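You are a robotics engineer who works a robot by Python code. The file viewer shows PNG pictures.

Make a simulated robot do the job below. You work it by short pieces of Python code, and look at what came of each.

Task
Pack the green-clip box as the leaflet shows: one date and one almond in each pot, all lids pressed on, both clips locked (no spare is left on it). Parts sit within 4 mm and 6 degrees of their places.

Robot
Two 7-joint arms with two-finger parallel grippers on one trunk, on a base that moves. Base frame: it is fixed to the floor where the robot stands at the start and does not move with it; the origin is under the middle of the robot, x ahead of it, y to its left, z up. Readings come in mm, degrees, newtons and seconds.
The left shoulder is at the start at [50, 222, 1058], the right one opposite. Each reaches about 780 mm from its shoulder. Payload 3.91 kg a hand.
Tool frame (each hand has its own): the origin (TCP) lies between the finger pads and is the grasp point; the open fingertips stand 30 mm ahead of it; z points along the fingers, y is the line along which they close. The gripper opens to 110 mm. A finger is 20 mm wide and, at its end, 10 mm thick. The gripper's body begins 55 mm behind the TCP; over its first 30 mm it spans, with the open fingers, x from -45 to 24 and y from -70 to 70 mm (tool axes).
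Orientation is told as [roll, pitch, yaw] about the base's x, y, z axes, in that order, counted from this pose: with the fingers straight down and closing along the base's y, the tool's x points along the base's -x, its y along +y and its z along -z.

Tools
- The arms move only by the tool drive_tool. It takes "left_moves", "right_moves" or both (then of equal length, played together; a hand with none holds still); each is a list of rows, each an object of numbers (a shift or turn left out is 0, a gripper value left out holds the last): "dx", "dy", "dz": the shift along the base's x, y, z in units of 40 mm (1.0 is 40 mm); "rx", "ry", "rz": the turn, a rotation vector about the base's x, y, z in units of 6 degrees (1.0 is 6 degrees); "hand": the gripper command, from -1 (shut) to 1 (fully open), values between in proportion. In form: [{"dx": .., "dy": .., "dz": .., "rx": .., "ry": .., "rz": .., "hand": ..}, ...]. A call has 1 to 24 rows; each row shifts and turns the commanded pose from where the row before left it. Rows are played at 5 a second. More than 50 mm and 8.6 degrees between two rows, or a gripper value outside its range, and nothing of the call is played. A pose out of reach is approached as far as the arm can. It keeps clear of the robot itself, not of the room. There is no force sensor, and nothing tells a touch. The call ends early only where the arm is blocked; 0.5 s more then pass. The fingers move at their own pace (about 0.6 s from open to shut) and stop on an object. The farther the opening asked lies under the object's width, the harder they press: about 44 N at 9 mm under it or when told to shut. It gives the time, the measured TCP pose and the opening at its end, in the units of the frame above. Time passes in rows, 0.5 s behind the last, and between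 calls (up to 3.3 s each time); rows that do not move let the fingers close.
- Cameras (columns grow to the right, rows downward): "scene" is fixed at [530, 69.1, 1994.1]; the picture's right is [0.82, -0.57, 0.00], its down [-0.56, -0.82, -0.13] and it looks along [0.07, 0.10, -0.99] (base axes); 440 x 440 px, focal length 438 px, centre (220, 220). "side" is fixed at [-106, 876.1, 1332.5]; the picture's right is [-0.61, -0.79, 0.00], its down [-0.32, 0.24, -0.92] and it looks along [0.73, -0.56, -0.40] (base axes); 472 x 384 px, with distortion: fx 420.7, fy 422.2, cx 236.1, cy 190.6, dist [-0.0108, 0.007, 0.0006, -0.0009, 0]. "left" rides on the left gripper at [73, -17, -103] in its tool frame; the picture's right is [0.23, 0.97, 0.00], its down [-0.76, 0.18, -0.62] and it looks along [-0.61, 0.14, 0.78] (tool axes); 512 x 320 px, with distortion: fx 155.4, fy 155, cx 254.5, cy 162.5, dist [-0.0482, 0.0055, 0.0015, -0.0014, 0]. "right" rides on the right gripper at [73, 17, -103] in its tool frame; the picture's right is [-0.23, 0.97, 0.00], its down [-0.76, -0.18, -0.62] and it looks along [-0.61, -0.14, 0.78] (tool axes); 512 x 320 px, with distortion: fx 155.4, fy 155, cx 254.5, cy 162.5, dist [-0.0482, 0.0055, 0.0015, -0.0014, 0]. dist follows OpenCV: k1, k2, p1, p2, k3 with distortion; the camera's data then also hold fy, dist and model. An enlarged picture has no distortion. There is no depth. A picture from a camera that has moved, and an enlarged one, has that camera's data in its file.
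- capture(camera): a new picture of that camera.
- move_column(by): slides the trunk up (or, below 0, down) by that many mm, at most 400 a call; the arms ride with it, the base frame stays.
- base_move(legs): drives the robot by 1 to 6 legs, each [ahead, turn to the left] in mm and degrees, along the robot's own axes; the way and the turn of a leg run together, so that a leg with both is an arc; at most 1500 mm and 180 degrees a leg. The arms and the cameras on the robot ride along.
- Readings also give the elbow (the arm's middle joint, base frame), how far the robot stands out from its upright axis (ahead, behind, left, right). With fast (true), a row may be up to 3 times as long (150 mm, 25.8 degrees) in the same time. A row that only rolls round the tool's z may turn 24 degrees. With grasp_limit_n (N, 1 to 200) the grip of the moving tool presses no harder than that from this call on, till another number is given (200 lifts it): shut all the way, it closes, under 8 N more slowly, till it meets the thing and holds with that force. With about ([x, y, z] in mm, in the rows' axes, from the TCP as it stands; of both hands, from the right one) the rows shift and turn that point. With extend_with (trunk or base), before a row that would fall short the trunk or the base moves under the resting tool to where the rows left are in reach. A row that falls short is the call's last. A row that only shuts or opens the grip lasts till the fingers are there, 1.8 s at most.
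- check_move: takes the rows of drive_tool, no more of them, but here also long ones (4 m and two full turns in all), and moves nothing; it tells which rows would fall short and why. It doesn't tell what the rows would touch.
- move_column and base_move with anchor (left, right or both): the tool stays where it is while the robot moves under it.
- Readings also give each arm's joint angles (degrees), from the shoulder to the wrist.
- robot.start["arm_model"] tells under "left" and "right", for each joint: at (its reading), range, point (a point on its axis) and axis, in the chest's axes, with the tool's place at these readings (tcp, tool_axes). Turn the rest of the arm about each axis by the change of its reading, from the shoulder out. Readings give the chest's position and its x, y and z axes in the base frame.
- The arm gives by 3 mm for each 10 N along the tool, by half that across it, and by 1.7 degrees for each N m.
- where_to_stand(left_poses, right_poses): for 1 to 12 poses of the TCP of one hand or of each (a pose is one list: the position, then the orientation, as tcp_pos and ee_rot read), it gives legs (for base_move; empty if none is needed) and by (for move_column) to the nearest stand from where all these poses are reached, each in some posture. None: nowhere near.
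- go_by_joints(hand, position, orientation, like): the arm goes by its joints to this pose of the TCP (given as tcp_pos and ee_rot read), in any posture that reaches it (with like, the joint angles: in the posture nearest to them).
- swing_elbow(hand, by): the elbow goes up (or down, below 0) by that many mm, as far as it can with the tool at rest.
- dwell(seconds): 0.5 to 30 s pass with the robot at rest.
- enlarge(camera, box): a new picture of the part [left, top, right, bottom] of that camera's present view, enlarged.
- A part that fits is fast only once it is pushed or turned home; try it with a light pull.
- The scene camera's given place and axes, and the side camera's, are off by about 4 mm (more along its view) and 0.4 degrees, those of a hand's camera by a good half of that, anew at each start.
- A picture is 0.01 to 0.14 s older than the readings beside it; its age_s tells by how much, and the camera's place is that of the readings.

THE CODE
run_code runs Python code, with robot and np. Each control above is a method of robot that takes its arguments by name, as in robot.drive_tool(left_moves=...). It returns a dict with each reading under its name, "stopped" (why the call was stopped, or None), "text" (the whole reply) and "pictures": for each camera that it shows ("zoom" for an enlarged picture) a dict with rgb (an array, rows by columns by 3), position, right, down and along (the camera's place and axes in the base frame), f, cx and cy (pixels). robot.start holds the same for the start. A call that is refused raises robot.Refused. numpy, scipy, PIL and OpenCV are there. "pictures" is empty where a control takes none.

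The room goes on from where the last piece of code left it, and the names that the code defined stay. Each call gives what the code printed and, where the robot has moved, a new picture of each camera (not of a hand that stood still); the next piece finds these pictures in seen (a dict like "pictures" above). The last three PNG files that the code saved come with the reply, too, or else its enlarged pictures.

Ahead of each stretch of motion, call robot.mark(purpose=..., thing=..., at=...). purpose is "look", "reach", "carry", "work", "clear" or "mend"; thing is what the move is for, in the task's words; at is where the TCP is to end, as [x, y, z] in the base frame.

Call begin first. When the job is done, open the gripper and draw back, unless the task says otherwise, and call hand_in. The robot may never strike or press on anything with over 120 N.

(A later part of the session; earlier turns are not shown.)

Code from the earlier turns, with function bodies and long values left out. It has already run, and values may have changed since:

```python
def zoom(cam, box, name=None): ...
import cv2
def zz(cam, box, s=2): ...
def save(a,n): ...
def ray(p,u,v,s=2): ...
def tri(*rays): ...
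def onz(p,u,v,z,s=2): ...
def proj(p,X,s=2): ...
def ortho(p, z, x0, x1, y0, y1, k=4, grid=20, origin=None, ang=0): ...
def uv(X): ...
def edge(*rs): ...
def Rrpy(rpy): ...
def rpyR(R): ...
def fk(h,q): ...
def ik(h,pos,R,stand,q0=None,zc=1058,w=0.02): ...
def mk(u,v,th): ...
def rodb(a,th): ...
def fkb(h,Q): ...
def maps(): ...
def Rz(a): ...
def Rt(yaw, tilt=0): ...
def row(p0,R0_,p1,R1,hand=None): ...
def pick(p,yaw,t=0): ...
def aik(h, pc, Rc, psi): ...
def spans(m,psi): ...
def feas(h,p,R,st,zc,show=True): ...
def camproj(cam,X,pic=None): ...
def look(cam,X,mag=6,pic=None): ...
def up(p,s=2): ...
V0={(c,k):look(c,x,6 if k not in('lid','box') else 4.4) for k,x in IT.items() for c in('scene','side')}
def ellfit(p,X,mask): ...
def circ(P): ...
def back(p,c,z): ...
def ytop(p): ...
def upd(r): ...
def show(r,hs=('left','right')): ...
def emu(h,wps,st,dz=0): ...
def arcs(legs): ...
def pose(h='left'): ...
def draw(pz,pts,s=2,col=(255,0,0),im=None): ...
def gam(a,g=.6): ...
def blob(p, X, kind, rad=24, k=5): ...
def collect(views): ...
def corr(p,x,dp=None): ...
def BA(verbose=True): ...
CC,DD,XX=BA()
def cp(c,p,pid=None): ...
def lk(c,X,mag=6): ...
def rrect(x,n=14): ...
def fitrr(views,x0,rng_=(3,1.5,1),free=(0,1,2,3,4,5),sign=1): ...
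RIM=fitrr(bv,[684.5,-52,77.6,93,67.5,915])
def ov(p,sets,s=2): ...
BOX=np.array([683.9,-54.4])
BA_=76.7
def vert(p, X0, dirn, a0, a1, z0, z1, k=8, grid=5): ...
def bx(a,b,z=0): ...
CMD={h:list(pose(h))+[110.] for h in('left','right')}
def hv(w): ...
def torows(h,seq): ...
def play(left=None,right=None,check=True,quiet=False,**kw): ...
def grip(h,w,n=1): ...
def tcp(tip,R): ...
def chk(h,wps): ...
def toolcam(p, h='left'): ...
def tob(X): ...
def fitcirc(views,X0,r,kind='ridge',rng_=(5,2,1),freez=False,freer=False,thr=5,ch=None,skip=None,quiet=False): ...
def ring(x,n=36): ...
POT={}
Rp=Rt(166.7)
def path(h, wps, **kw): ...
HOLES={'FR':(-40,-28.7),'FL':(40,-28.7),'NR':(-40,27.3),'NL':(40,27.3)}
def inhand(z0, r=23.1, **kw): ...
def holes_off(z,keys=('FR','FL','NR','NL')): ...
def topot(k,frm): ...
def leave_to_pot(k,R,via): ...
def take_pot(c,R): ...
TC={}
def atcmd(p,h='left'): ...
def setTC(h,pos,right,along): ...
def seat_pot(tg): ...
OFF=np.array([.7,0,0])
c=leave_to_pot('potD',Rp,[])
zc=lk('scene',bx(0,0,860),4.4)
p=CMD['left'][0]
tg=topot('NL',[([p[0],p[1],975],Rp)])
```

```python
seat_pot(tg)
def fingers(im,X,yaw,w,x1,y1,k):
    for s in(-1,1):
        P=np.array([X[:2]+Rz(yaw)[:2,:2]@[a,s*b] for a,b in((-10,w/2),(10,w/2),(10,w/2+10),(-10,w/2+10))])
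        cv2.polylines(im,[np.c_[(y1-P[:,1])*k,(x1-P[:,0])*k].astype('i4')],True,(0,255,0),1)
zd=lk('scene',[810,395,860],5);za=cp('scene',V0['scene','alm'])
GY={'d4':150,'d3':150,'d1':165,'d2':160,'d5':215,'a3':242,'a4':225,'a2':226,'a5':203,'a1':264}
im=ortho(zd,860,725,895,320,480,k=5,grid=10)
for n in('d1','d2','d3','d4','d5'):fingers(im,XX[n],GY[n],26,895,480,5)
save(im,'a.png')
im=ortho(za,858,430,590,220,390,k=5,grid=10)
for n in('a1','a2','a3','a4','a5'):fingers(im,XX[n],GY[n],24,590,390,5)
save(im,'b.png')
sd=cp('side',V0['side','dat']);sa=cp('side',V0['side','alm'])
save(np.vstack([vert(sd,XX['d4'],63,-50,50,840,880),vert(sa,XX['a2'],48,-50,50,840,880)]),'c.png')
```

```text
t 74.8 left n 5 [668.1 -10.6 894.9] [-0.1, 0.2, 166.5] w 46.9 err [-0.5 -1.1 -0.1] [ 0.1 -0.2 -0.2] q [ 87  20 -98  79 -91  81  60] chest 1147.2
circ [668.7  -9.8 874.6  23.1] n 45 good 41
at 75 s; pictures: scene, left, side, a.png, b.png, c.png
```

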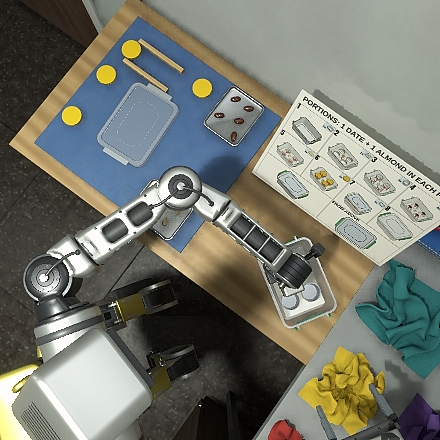

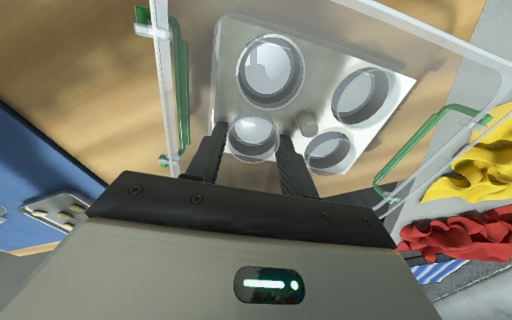

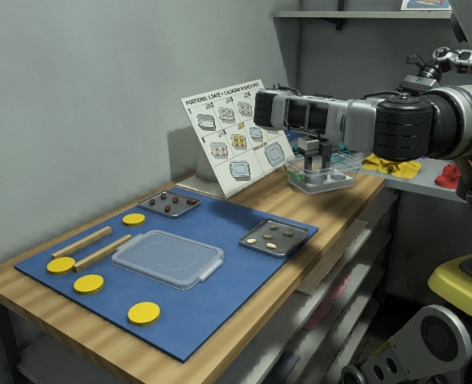

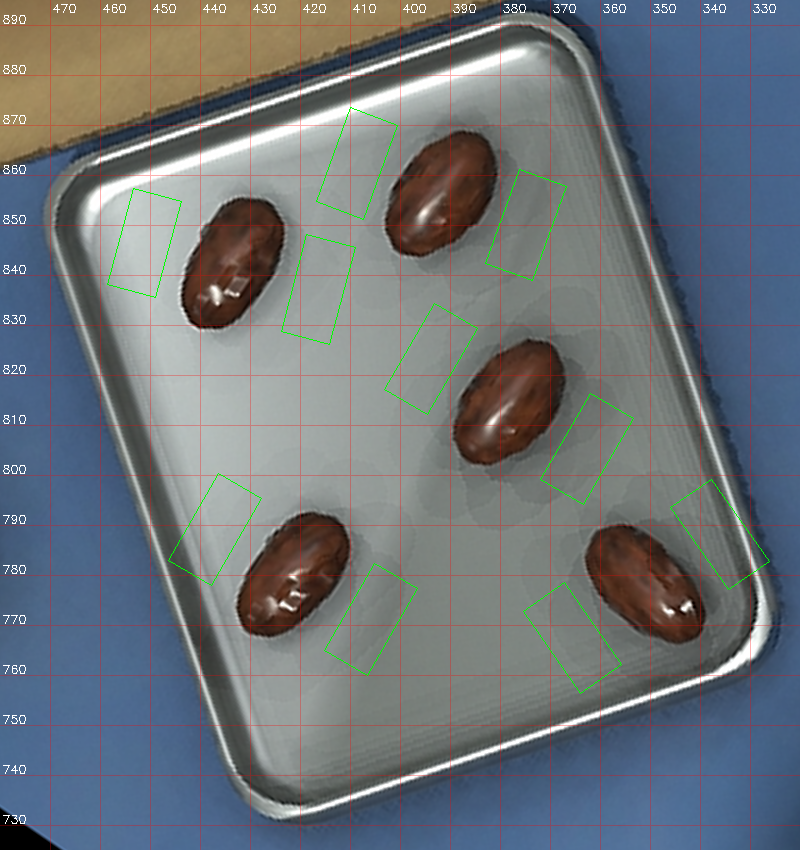

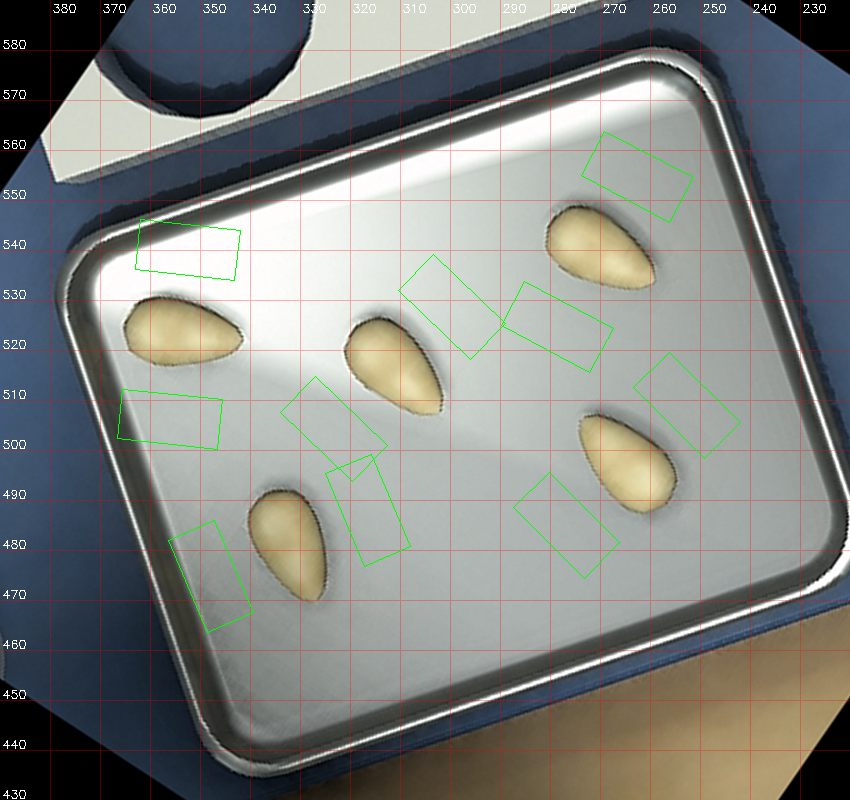

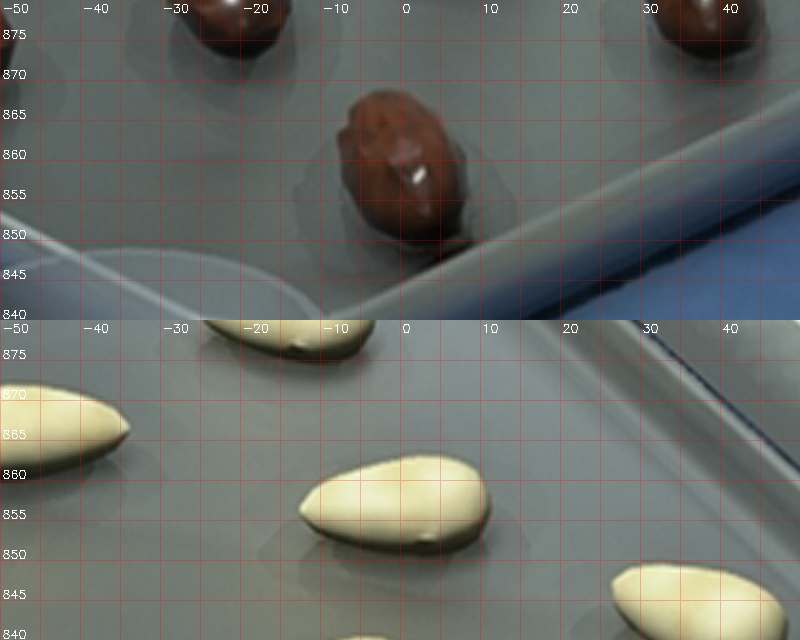

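```python
def tipgoal(X,R,ztip,shift=0):
    # TCP so that the pad's middle line passes X (moved by shift along tool x) and the lowest finger corner is at ztip
    t=np.array(X,float)+shift*R[:,0];lo=10*abs(R[2,0]);s=(t[2]-(ztip+lo))/-R[2,2]
    return t+s*R[:,2]-30*R[:,2]
DG={'d4':(141,0,3,24),'d3':(144,3,0,26),'d1':(157,14,-2,25),'d2':(155,15,-2,25)}
def go_fruit(n,G,ztip,thing,via,wleave=None):
    yaw,tilt,sh,w=G[n];R=Rt(yaw,tilt);g=tipgoal(XX[n],R,ztip,sh);p=CMD['left'][0]
    robot.mark(purpose='reach',thing=thing,at=[float(x) for x in g])
    play(path('left',[([p[0],p[1],985],CMD['left'][1],CMD['left'][2])]+[(v[0],v[1],w) for v in via]+[(g+[-15,-5,70] if thing=='date' else g+[15,-5,65],R,w),(g+[0,0,26],R,w)],blend=45),grasp_limit_n=200)
    X=XX[n].copy();z=atcmd(lk('left',X,4));b=blob(z,X,n[0]);print('blob',None if b is None else ((b[0]-X).round(1),round(b[1]),round(b[2])))
    im=ortho(z,X[2],-35,35,-35,35,k=10,grid=5,origin=X);fingers(im,g+30*R[:,2]-X,yaw,w,35,35,10)
    save(np.hstack([im,cv2.resize(z['rgb'],(1120,700))[:,200:920]]),'a.png');return g,R,b
robot.mark(purpose='clear',thing='pot',at=[668.6,-9.5,975])
play(grip('left',56,1))
g,R,b=go_fruit('d4',DG,855,'date',[([680,220,985],Rt(158))])
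zc=lk('scene',bx(0,0,860),4.4);save(ortho(zc,874,-110,110,-80,80,k=4,grid=10,origin=BOX,ang=BA_),'c.png')
PC={k:fitcirc([zc],bx(*h,874),23.1) for k,h in HOLES.items()}
print({k:tob(v[:3]) for k,v in PC.items()})
```

```text
t 75.3 left n 1 [668.1 -10.5 894.8] [-0.1, 0.3, 166.5] w 55.8 err [-0.5 -1.  -0.2] [ 0.  -0.3 -0.2] q [ 87  20 -98  79 -91  81  60] chest 1147.1
t 78.9 left n 16 [781.  419.  912.3] [-0.1, -0.2, 140.8] w 23.9 err [-1.4 -0.5  1.3] [ 0.2  0.1 -0.2] q [ 87  58 -95  53 -87  83 -31] chest 1146.1
blob None
circ [703.4 -99.6 874.   23.1] n 41 good 40
circ [720.6 -23.  874.   23.1] n 47 good 44
circ [647.8 -87.1 874.   23.1] n 22 good 20
circ [667.3 -10.  874.   23.1] n 41 good 41
{'FR': array([-39.5, -29.4, 874. ]), 'FL': array([ 39. , -28.4, 874. ]), 'NR': array([-40.2,  27.6, 874. ]), 'NL': array([ 39.3,  26.4, 874. ])}
at 79 s; pictures: scene, left, side, a.png, c.png
```

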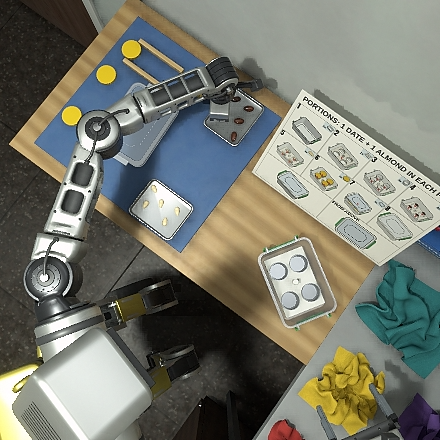

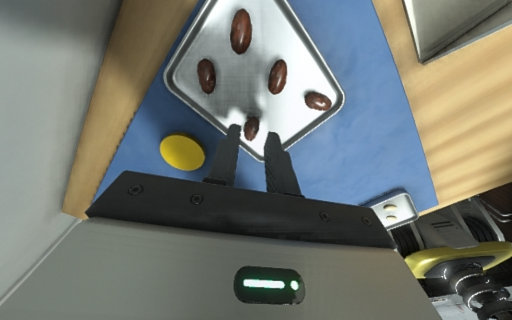

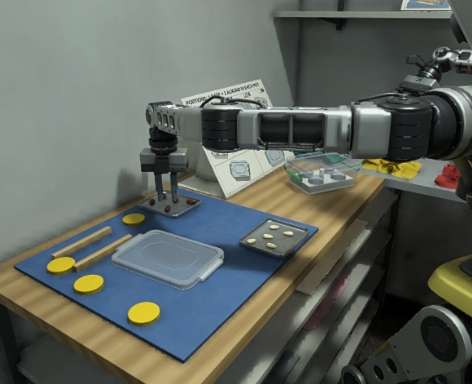

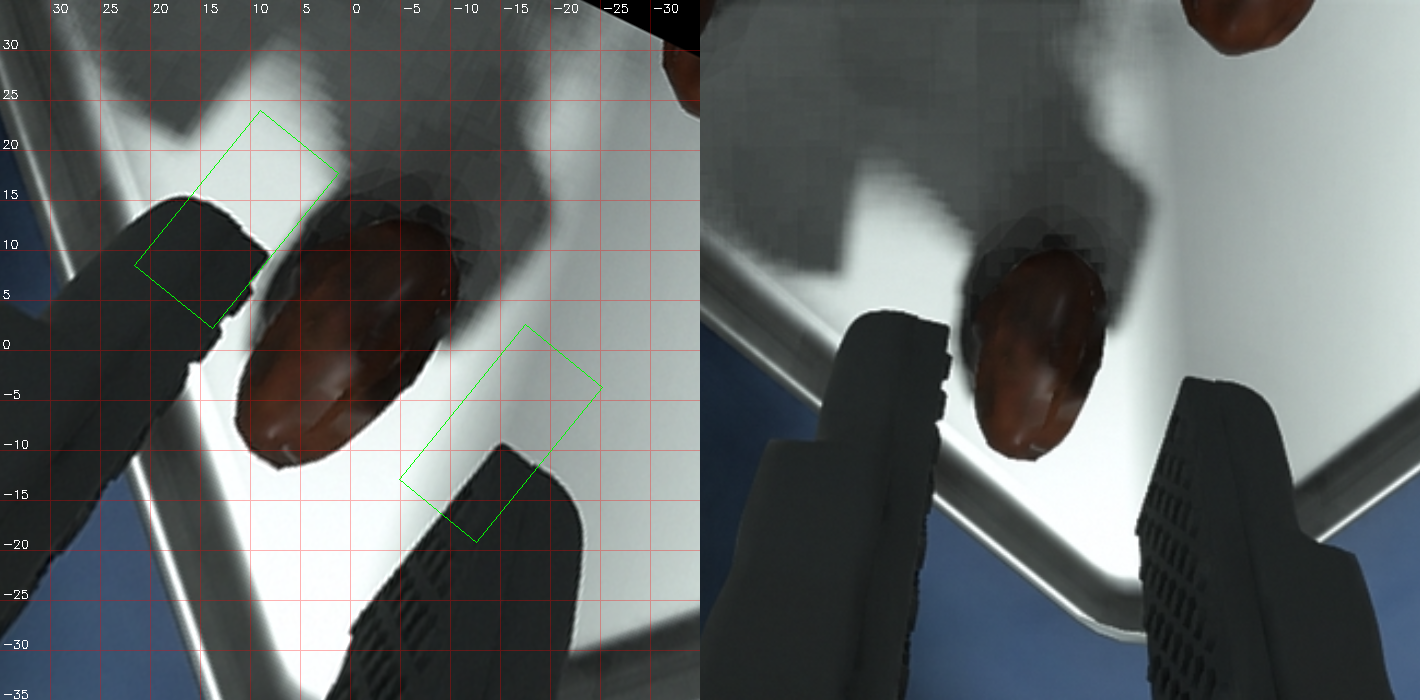

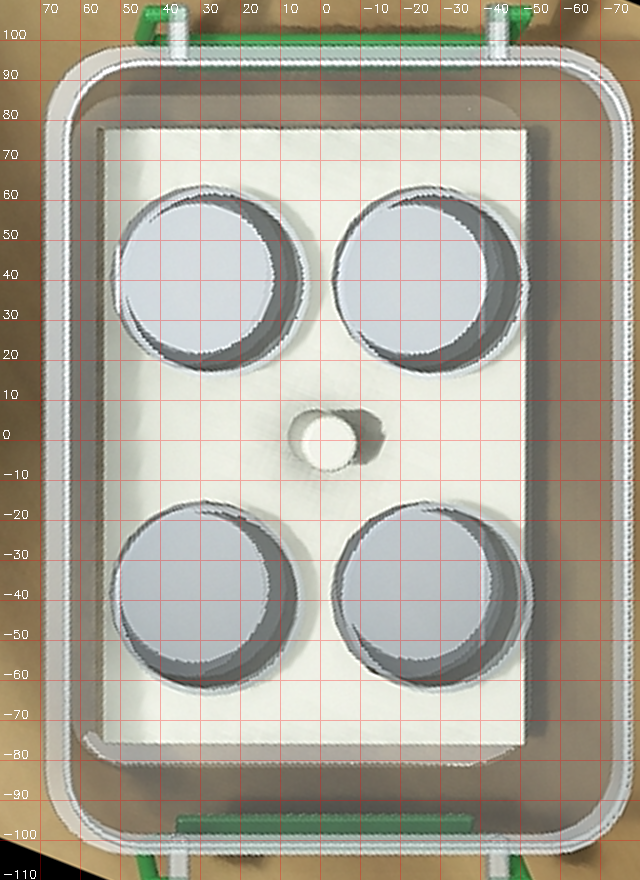

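```python
def take_fruit(g,R,force=12):
    play(path('left',[(g,R)],vmax=14,vend=4))
    r=play(grip('left',0,1),grasp_limit_n=force);return r['left_grip_width']
def to_pot(k,da,via,thing,held,zt=876,Rd=None):
    # held: the fruit's centre in the tool frame
    Rd=Rp if Rd is None else Rd;p=CMD['left'][0];R=CMD['left'][1]
    T_=PC[k][:3]+OFF+Rz(BA_)@np.array([da,0,0] if np.isscalar(da) else [*da,0])-Rd@np.array([held[0],0,0]);T_[2]=zt+30
    robot.mark(purpose='carry',thing=thing,at=[float(x) for x in T_])
    play(path('left',[(p+([-5,0,60] if thing=='date' else [15,0,55]),R)]+via+[([T_[0],T_[1],990],Rd),(T_,Rd)],blend=40,vend=5))
    z=atcmd(lk('left',T_-[0,0,35],3.5));save(ov(z,[ring(PC[k]+[*OFF,0])]),'b.png')
def heldat(X): p,R,_=CMD['left'];return R.T@(X-p)
w=take_fruit(g+[.5,.3,0],R);h_=heldat(XX['d4']+[.7,.3,0]);print(w,h_)
assert 10<w<20
to_pot('FR',-6,[([690,230,985],Rt(158))],'date',h_)
```

```text
t 80.0 left n 3 [783.1 418.7 885.5] [-0.2, -0.2, 140.8] w 23.9 err [ 0.2 -1.1  0.5] [ 0.3  0.  -0.2] q [ 84  58 -95  51 -86  80 -32] chest 1146.1
t 81.1 left n 1 [783.  418.9 885.4] [-0.2, 0.2, 140.7] w 14.0 err [ 0.1 -0.9  0.4] [ 0.  -0.3 -0.3] q [ 84  58 -95  52 -86  80 -31] chest 1146.1
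14.0 [-2.84457081 -0.12586408 25.25240467]
t 85.1 left n 18 [ 705.1 -107.1  904.5] [-0.1, 0.2, 166.2] w 14.0 err [-0.4 -1.  -1.5] [ 0.1 -0.2 -0.5] q [ 86  -5 -96  41 -88  83  46] chest 1146.7
at 85 s; pictures: scene, left, side, b.png
```

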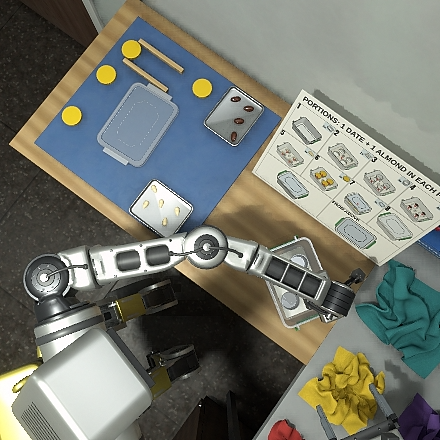

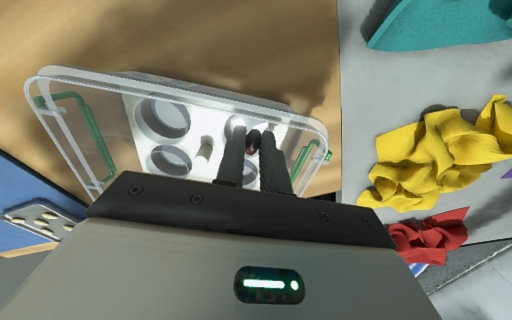

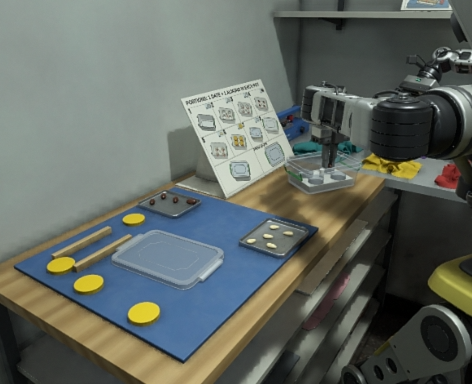

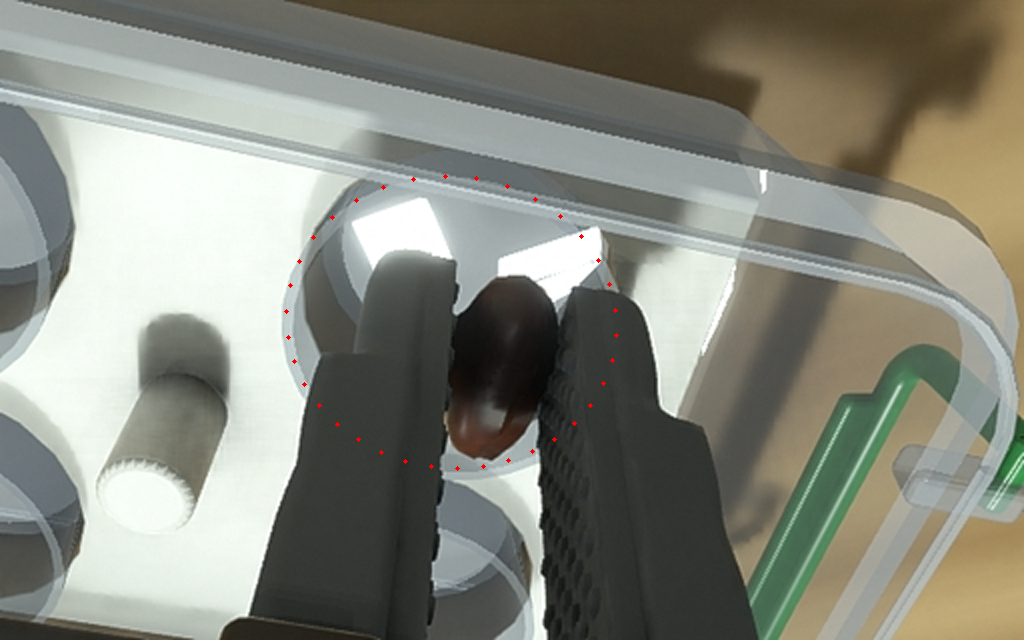

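```python
def release(thing,w):
    p=CMD['left'][0];robot.mark(purpose='clear',thing=thing,at=[float(p[0]),float(p[1]),975]);play(grip('left',w,1),quiet=True)
def boxpic(n='c.png',z=860):
    zc=lk('scene',bx(0,0,860),4.4);save(ortho(zc,z,-110,110,-80,80,k=4,grid=0,origin=BOX,ang=BA_),n);return zc
release('date',26)
g,R,b=go_fruit('d3',DG,855,'date',[([690,230,985],Rt(158))]);boxpic()
```

```text
t 89.6 left n 17 [812.7 378.  910.9] [-0.1, 2.7, 143.8] w 26.3 err [-0.4 -1.  -0.6] [ 0.3  0.2 -0.2] q [ 86  51 -93  46 -86  81 -27] chest 1151.4
blob None
at 90 s; pictures: scene, left, side, a.png, c.png
```

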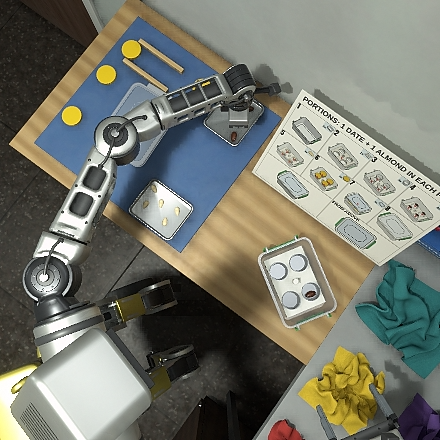

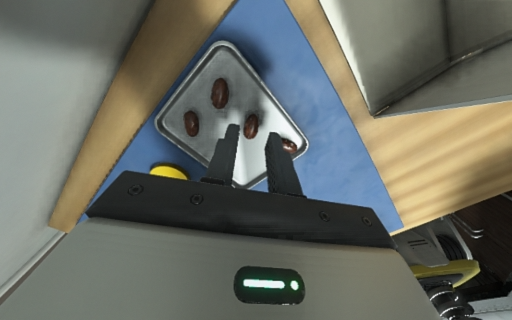

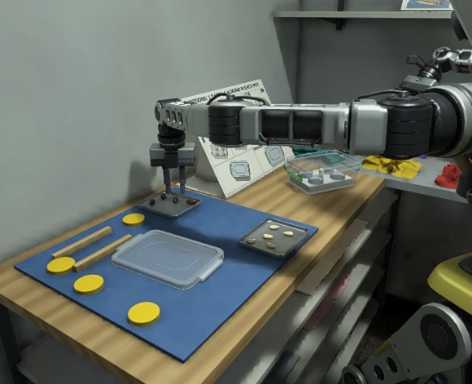

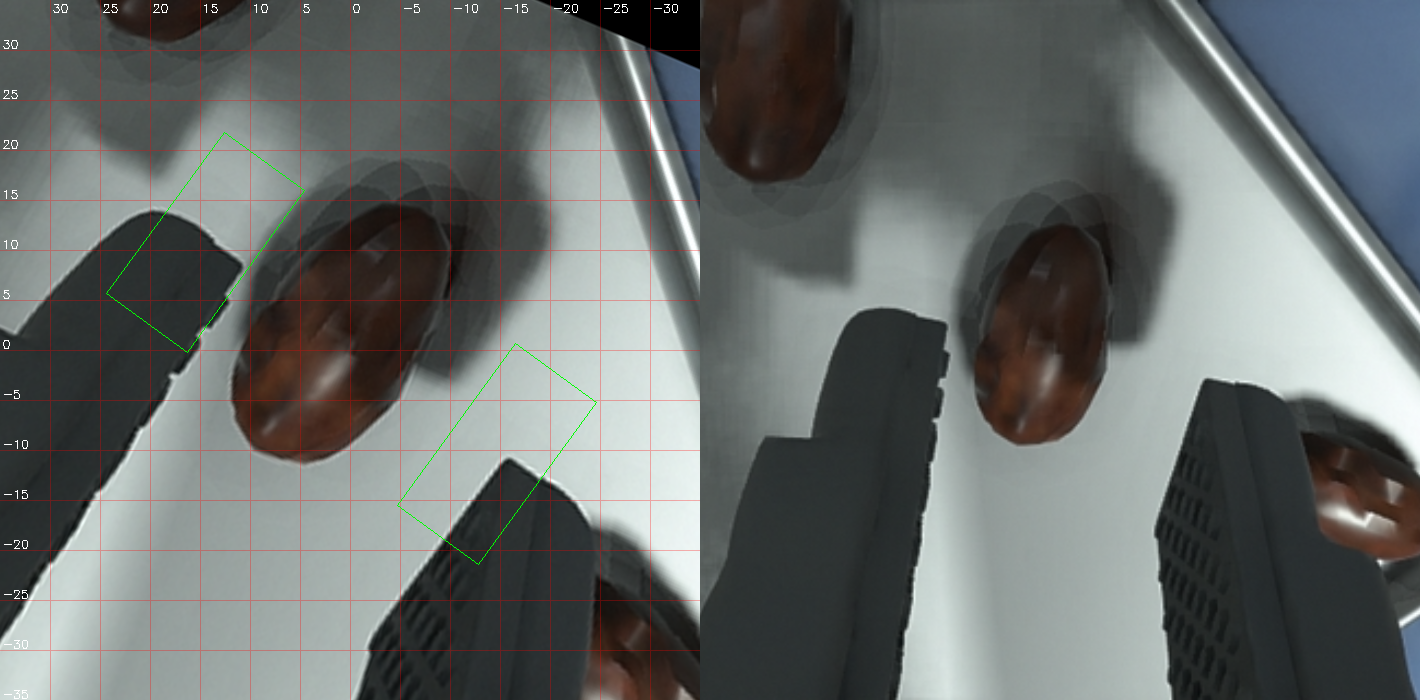

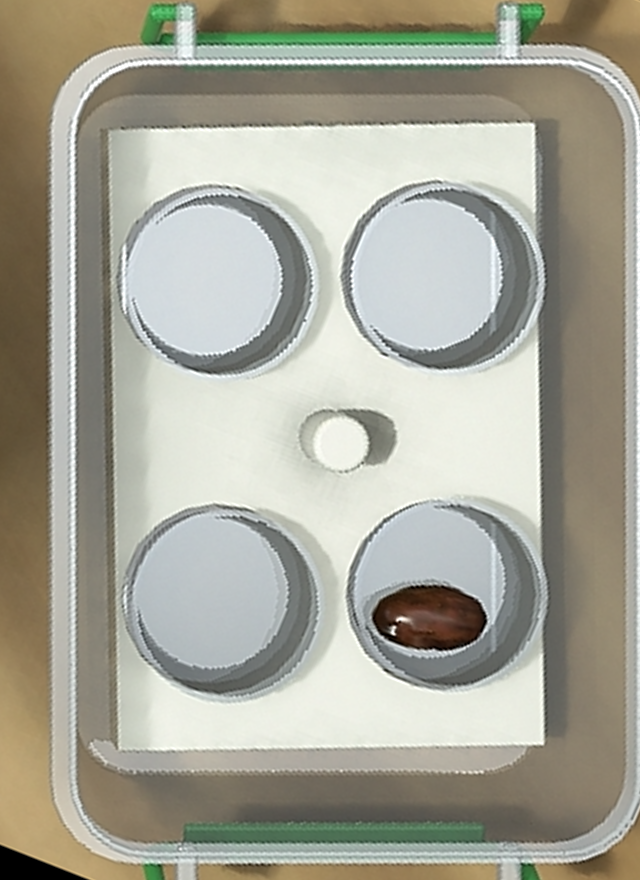

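```python
def rebox():
    global BOX,BA_,RIM,Rp
    zc=lk('scene',bx(0,0,870),4.4);zs=lk('side',bx(0,0,880),4.4)
    RIM=fitrr([zc,zs],RIM,free=(0,1,2));return zc,zs
def repots(zc):
    for k in PC:
        c=fitcirc([zc],PC[k][:3],23.1,rng_=(3,1.5,1),quiet=True)
        if c is not None and np.linalg.norm(c[:2]-PC[k][:2])<4:PC[k]=c
    print({k:tob(v[:3])[:2] for k,v in PC.items()})
zc,zs=rebox();repots(zc)
w=take_fruit(g+[1.3,.8,0],R);h_=heldat(XX['d3']+[1.5,.8,0]);print(w,h_)
assert 10<w<20
to_pot('FL',6,[([700,230,985],Rt(158))],'date',h_,zt=879)
release('date',26)
g,R,b=go_fruit('d1',DG,854.5,'date',[([700,250,985],Rt(160,6))]);boxpic()
```

```text
fit [684.17 -53.45  76.74  93.01  67.43 914.92] n [42, 44] med 0.1
{'FR': array([-37.3, -30.3]), 'FL': array([ 40.8, -29.6]), 'NR': array([-39.9,  24.8]), 'NL': array([39.4, 26.3])}
t 90.7 left n 3 [814.1 378.9 885.5] [-0.2, 2.7, 143.9] w 26.3 err [-0.3 -0.9  0. ] [ 0.3  0.1 -0.1] q [ 82  50 -93  44 -86  78 -28] chest 1151.4
t 91.8 left n 1 [814.  379.4 884.8] [-0.2, 2.7, 143.8] w 14.1 err [-0.4 -0.4 -0.7] [ 0.3  0.1 -0.2] q [ 82  50 -93  43 -86  78 -29] chest 1151.4
14.1 [ 0.16158165 -0.11755705 25.59605213]
t 95.4 left n 16 [723.1 -15.  909.3] [0.0, 0.1, 166.5] w 14.1 err [-0.9  0.6  0.3] [-0.  -0.1 -0.2] q [ 88  14 -96  61 -88  83  48] chest 1144.9
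t 99.6 left n 16 [834.5 436.2 911.4] [-0.1, 13.9, 156.7] w 24.6 err [ 0.6 -0.9 -0.6] [ 0.1  0.1 -0.3] q [ 85  56 -93  40 -81  71 -26] chest 1141.8
blob None
at 100 s; pictures: scene, left, side, b.png, a.png, c.png
```

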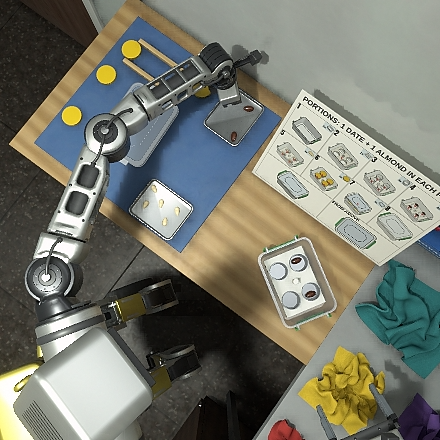

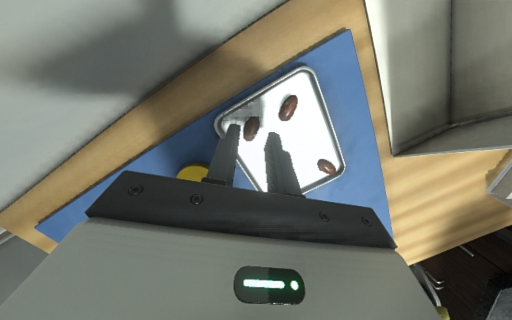

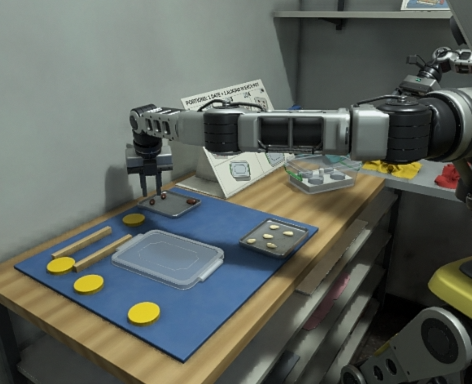

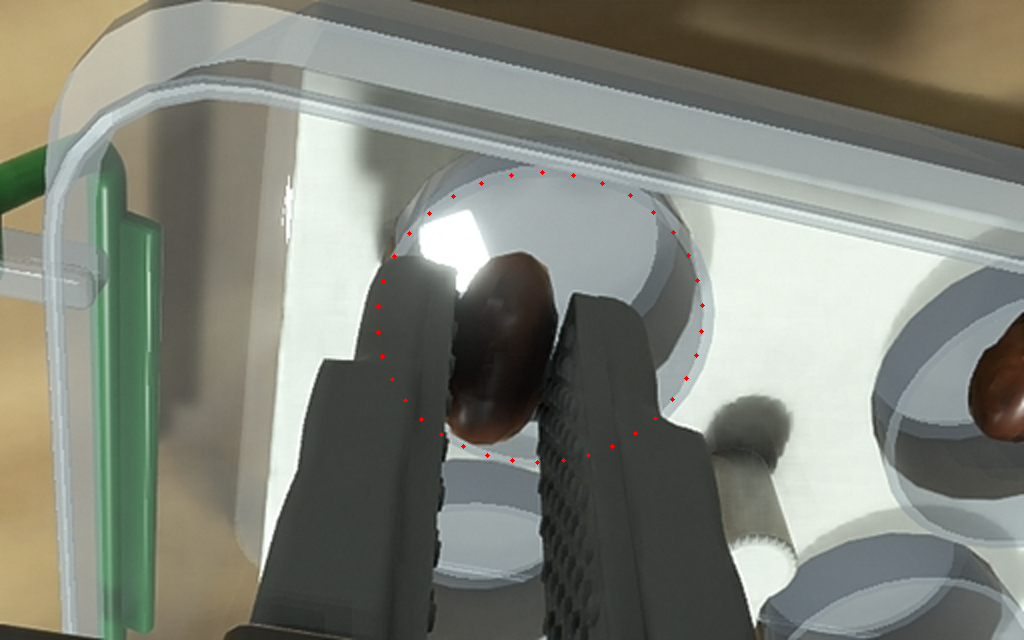

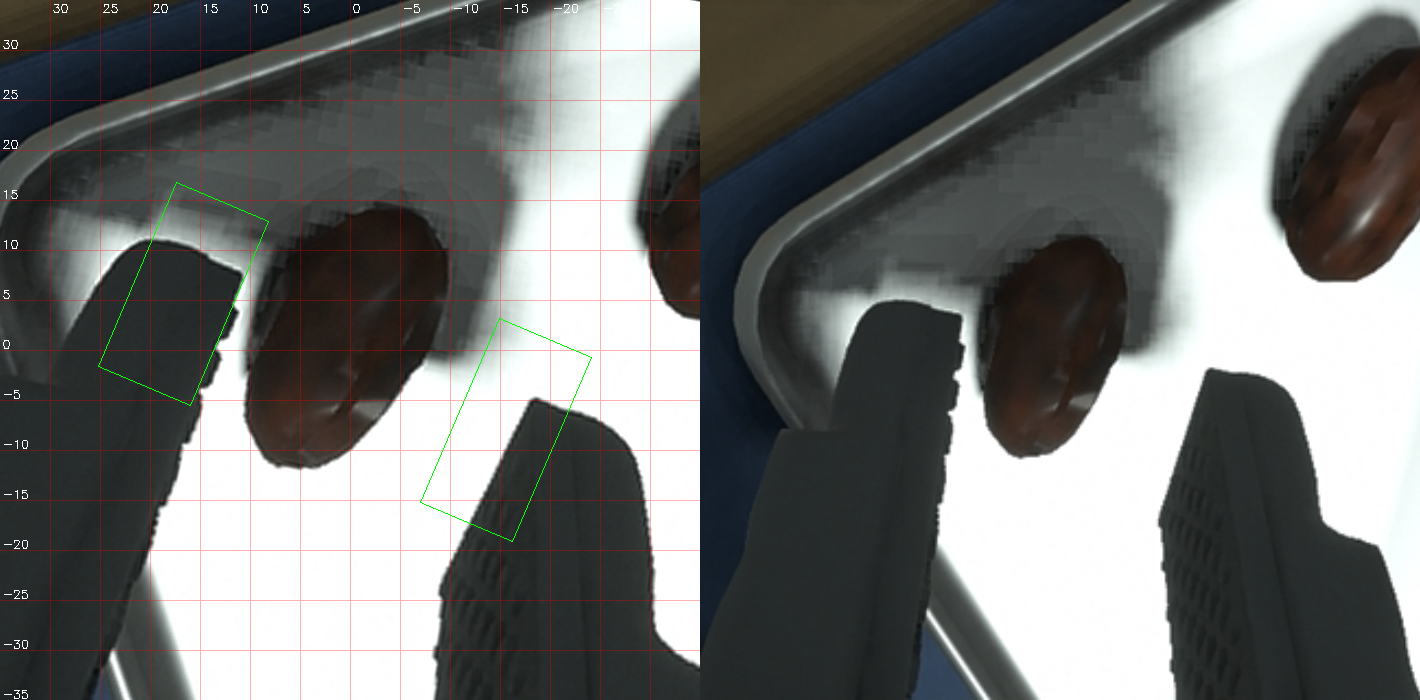

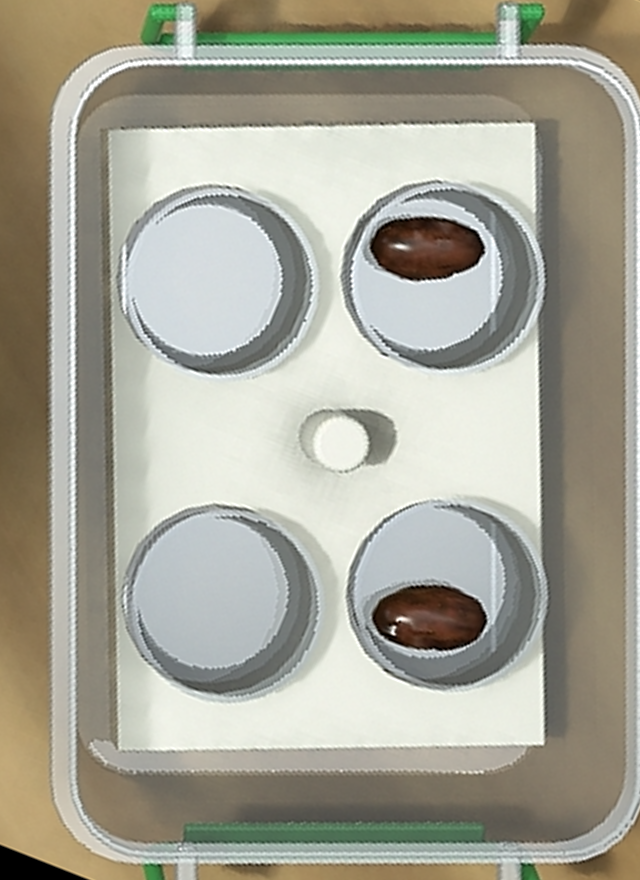

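```python
w=take_fruit(g+[1.2,.6,0],R);h_=heldat(XX['d1']+[1.5,.5,0]);print(w,h_)
assert 10<w<20
to_pot('NR',-6,[([700,260,985],Rt(160,6))],'date',h_,zt=879)
release('date',26)
g,R,b=go_fruit('d2',DG,854.5,'date',[([705,250,985],Rt(160,6))]);boxpic()
```

```text
t 100.8 left n 3 [835.4 436.5 886. ] [-0.1, 14.0, 156.7] w 24.6 err [ 0.3 -1.2 -0. ] [ 0.1 -0.  -0.3] q [ 82  54 -92  37 -80  68 -28] chest 1141.8
t 101.8 left n 1 [835.3 436.5 885.9] [-0.1, 13.9, 156.7] w 14.0 err [ 0.2 -1.2 -0.1] [ 0.1  0.1 -0.3] q [ 82  54 -92  38 -80  68 -28] chest 1141.8
14.0 [ 2.30586105e+00 -2.51688532e-02  2.74286015e+01]
t 106.0 left n 19 [645.9 -95.4 909.7] [-0.1, 0.2, 166.3] w 13.9 err [-1.7 -2.6  0.7] [ 0.1 -0.2 -0.4] q [ 89   5 -97  68 -88  83  63] chest 1141.3
t 110.6 left n 18 [847.4 395.6 910.8] [-0.1, 15.1, 155.0] w 25.6 err [-0.5  0.  -1.3] [ 0.  -0.1  0. ] q [ 83  52 -88  42 -84  71 -23] chest 1144.6
blob None
at 111 s; pictures: scene, left, side, b.png, a.png, c.png
```

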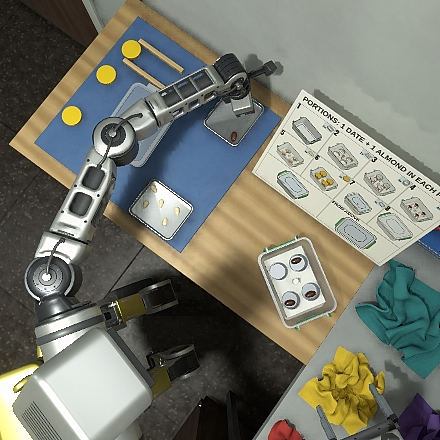

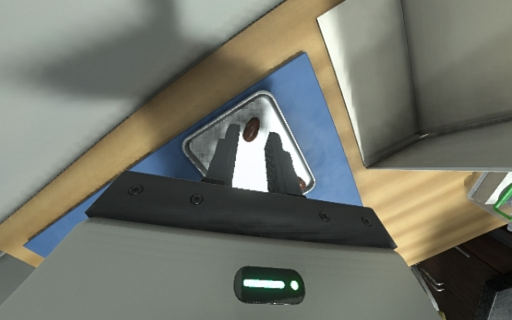

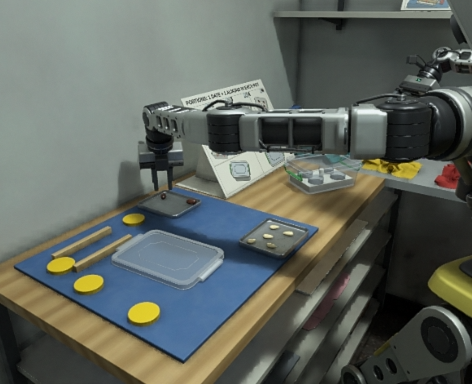

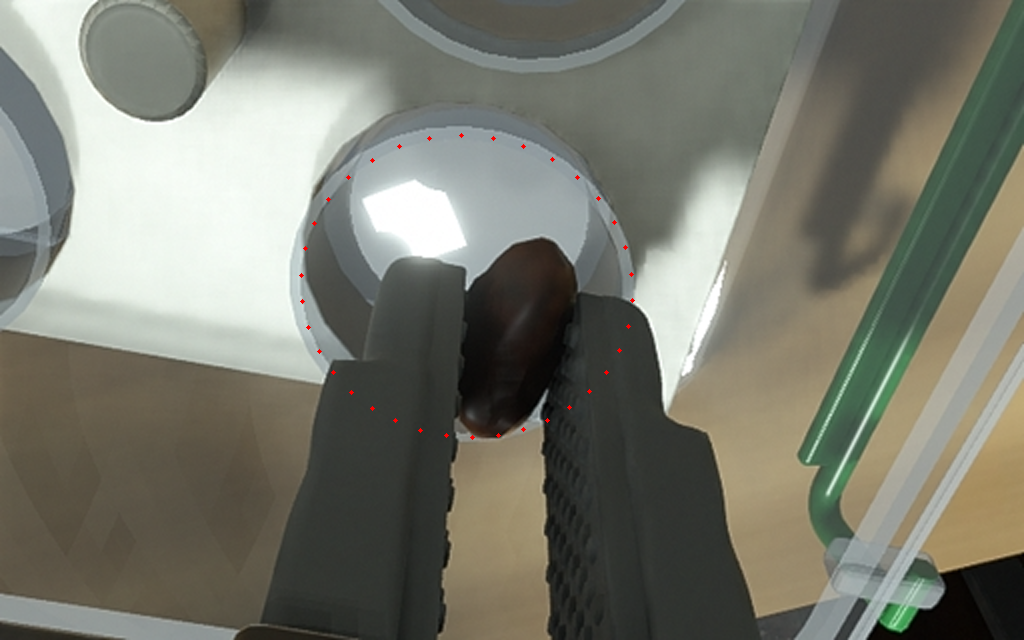

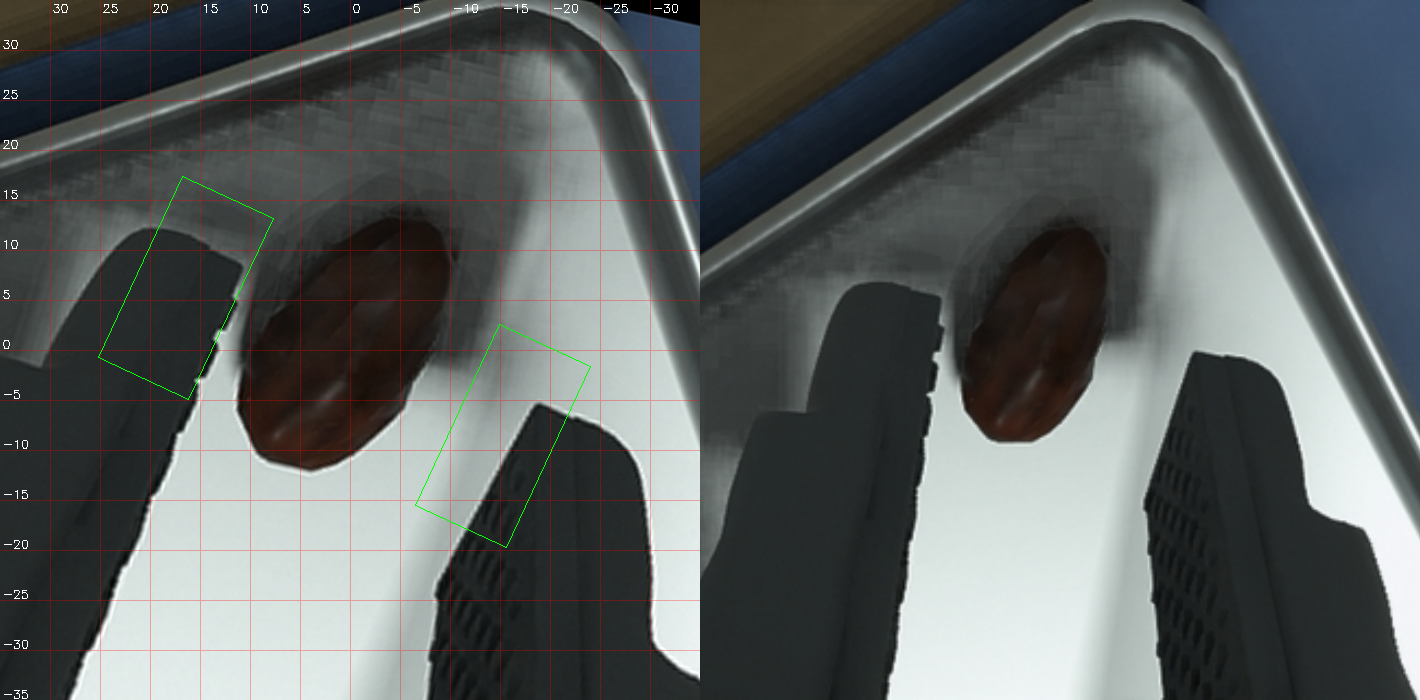

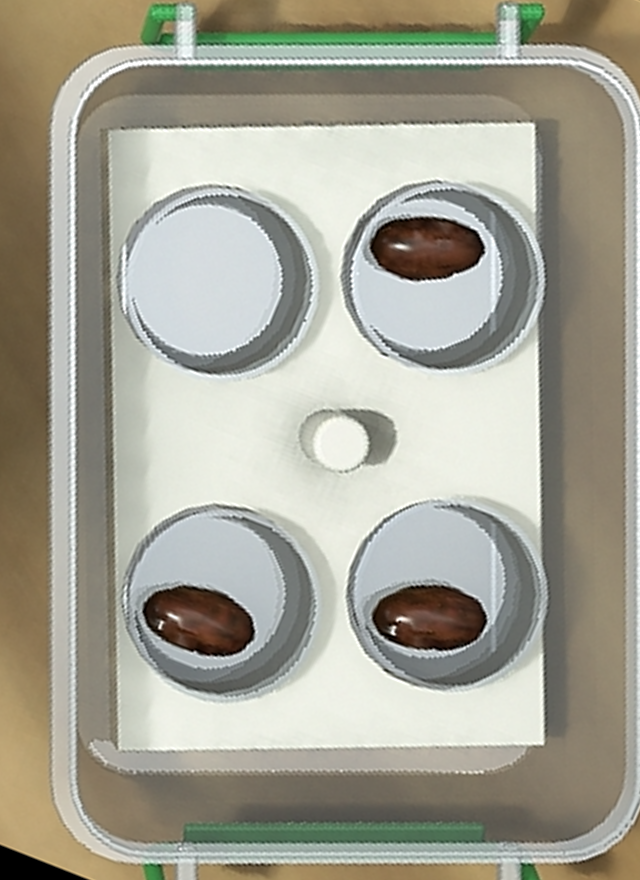

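```python
w=take_fruit(g+[.6,.6,0],R);h_=heldat(XX['d2']+[.8,.6,0]);print(w,h_)
assert 10<w<20
to_pot('NL',6,[([705,260,985],Rt(160,6))],'date',h_,zt=879)
release('date',26)
AG={'a3':(242,0,0,22),'a2':(226,0,0,22),'a4':(225,0,0,22),'a5':(203,0,0,21)}
for n in AG: XX[n][2]=857.2
def go_alm(n):
    yaw=AG[n][0];return go_fruit(n,AG,853.8,'almond',[([620,140,980],Rt(166.7+.55*(yaw-166.7)))])
g,R,b=go_alm('a3');boxpic()
```

```text
t 111.6 left n 3 [848.4 394.3 886.6] [-0.1, 15.1, 155.0] w 25.6 err [-0.1 -1.9  0.5] [ 0.  -0.1  0. ] q [ 80  51 -88  40 -84  68 -24] chest 1144.6
t 113.0 left n 1 [848.2 394.3 886.3] [-0.1, 15.1, 155.0] w 13.9 err [-0.3 -1.9  0.2] [ 0.  -0.1  0. ] q [ 80  51 -88  40 -84  68 -24] chest 1144.6
13.9 [ 2.17508522 -0.08452365 27.68751043]
t 116.6 left n 16 [666.7  -3.9 909.6] [-0.1, -0.1, 166.7] w 13.9 err [-0.6 -0.2  0.6] [ 0.1  0.1 -0. ] q [ 89  21 -97  81 -90  83  60] chest 1144.0
t 120.7 left n 15 [538.8 268.8 908.9] [-0.3, 0.0, -118.3] w 21.8 err [-0.9 -1.8 -0.9] [ 0.1  0.3 -0.3] q [  90   83 -101  132  -97   82  126] chest 1146.5
blob None
at 121 s; pictures: scene, left, side, b.png, a.png, c.png
```

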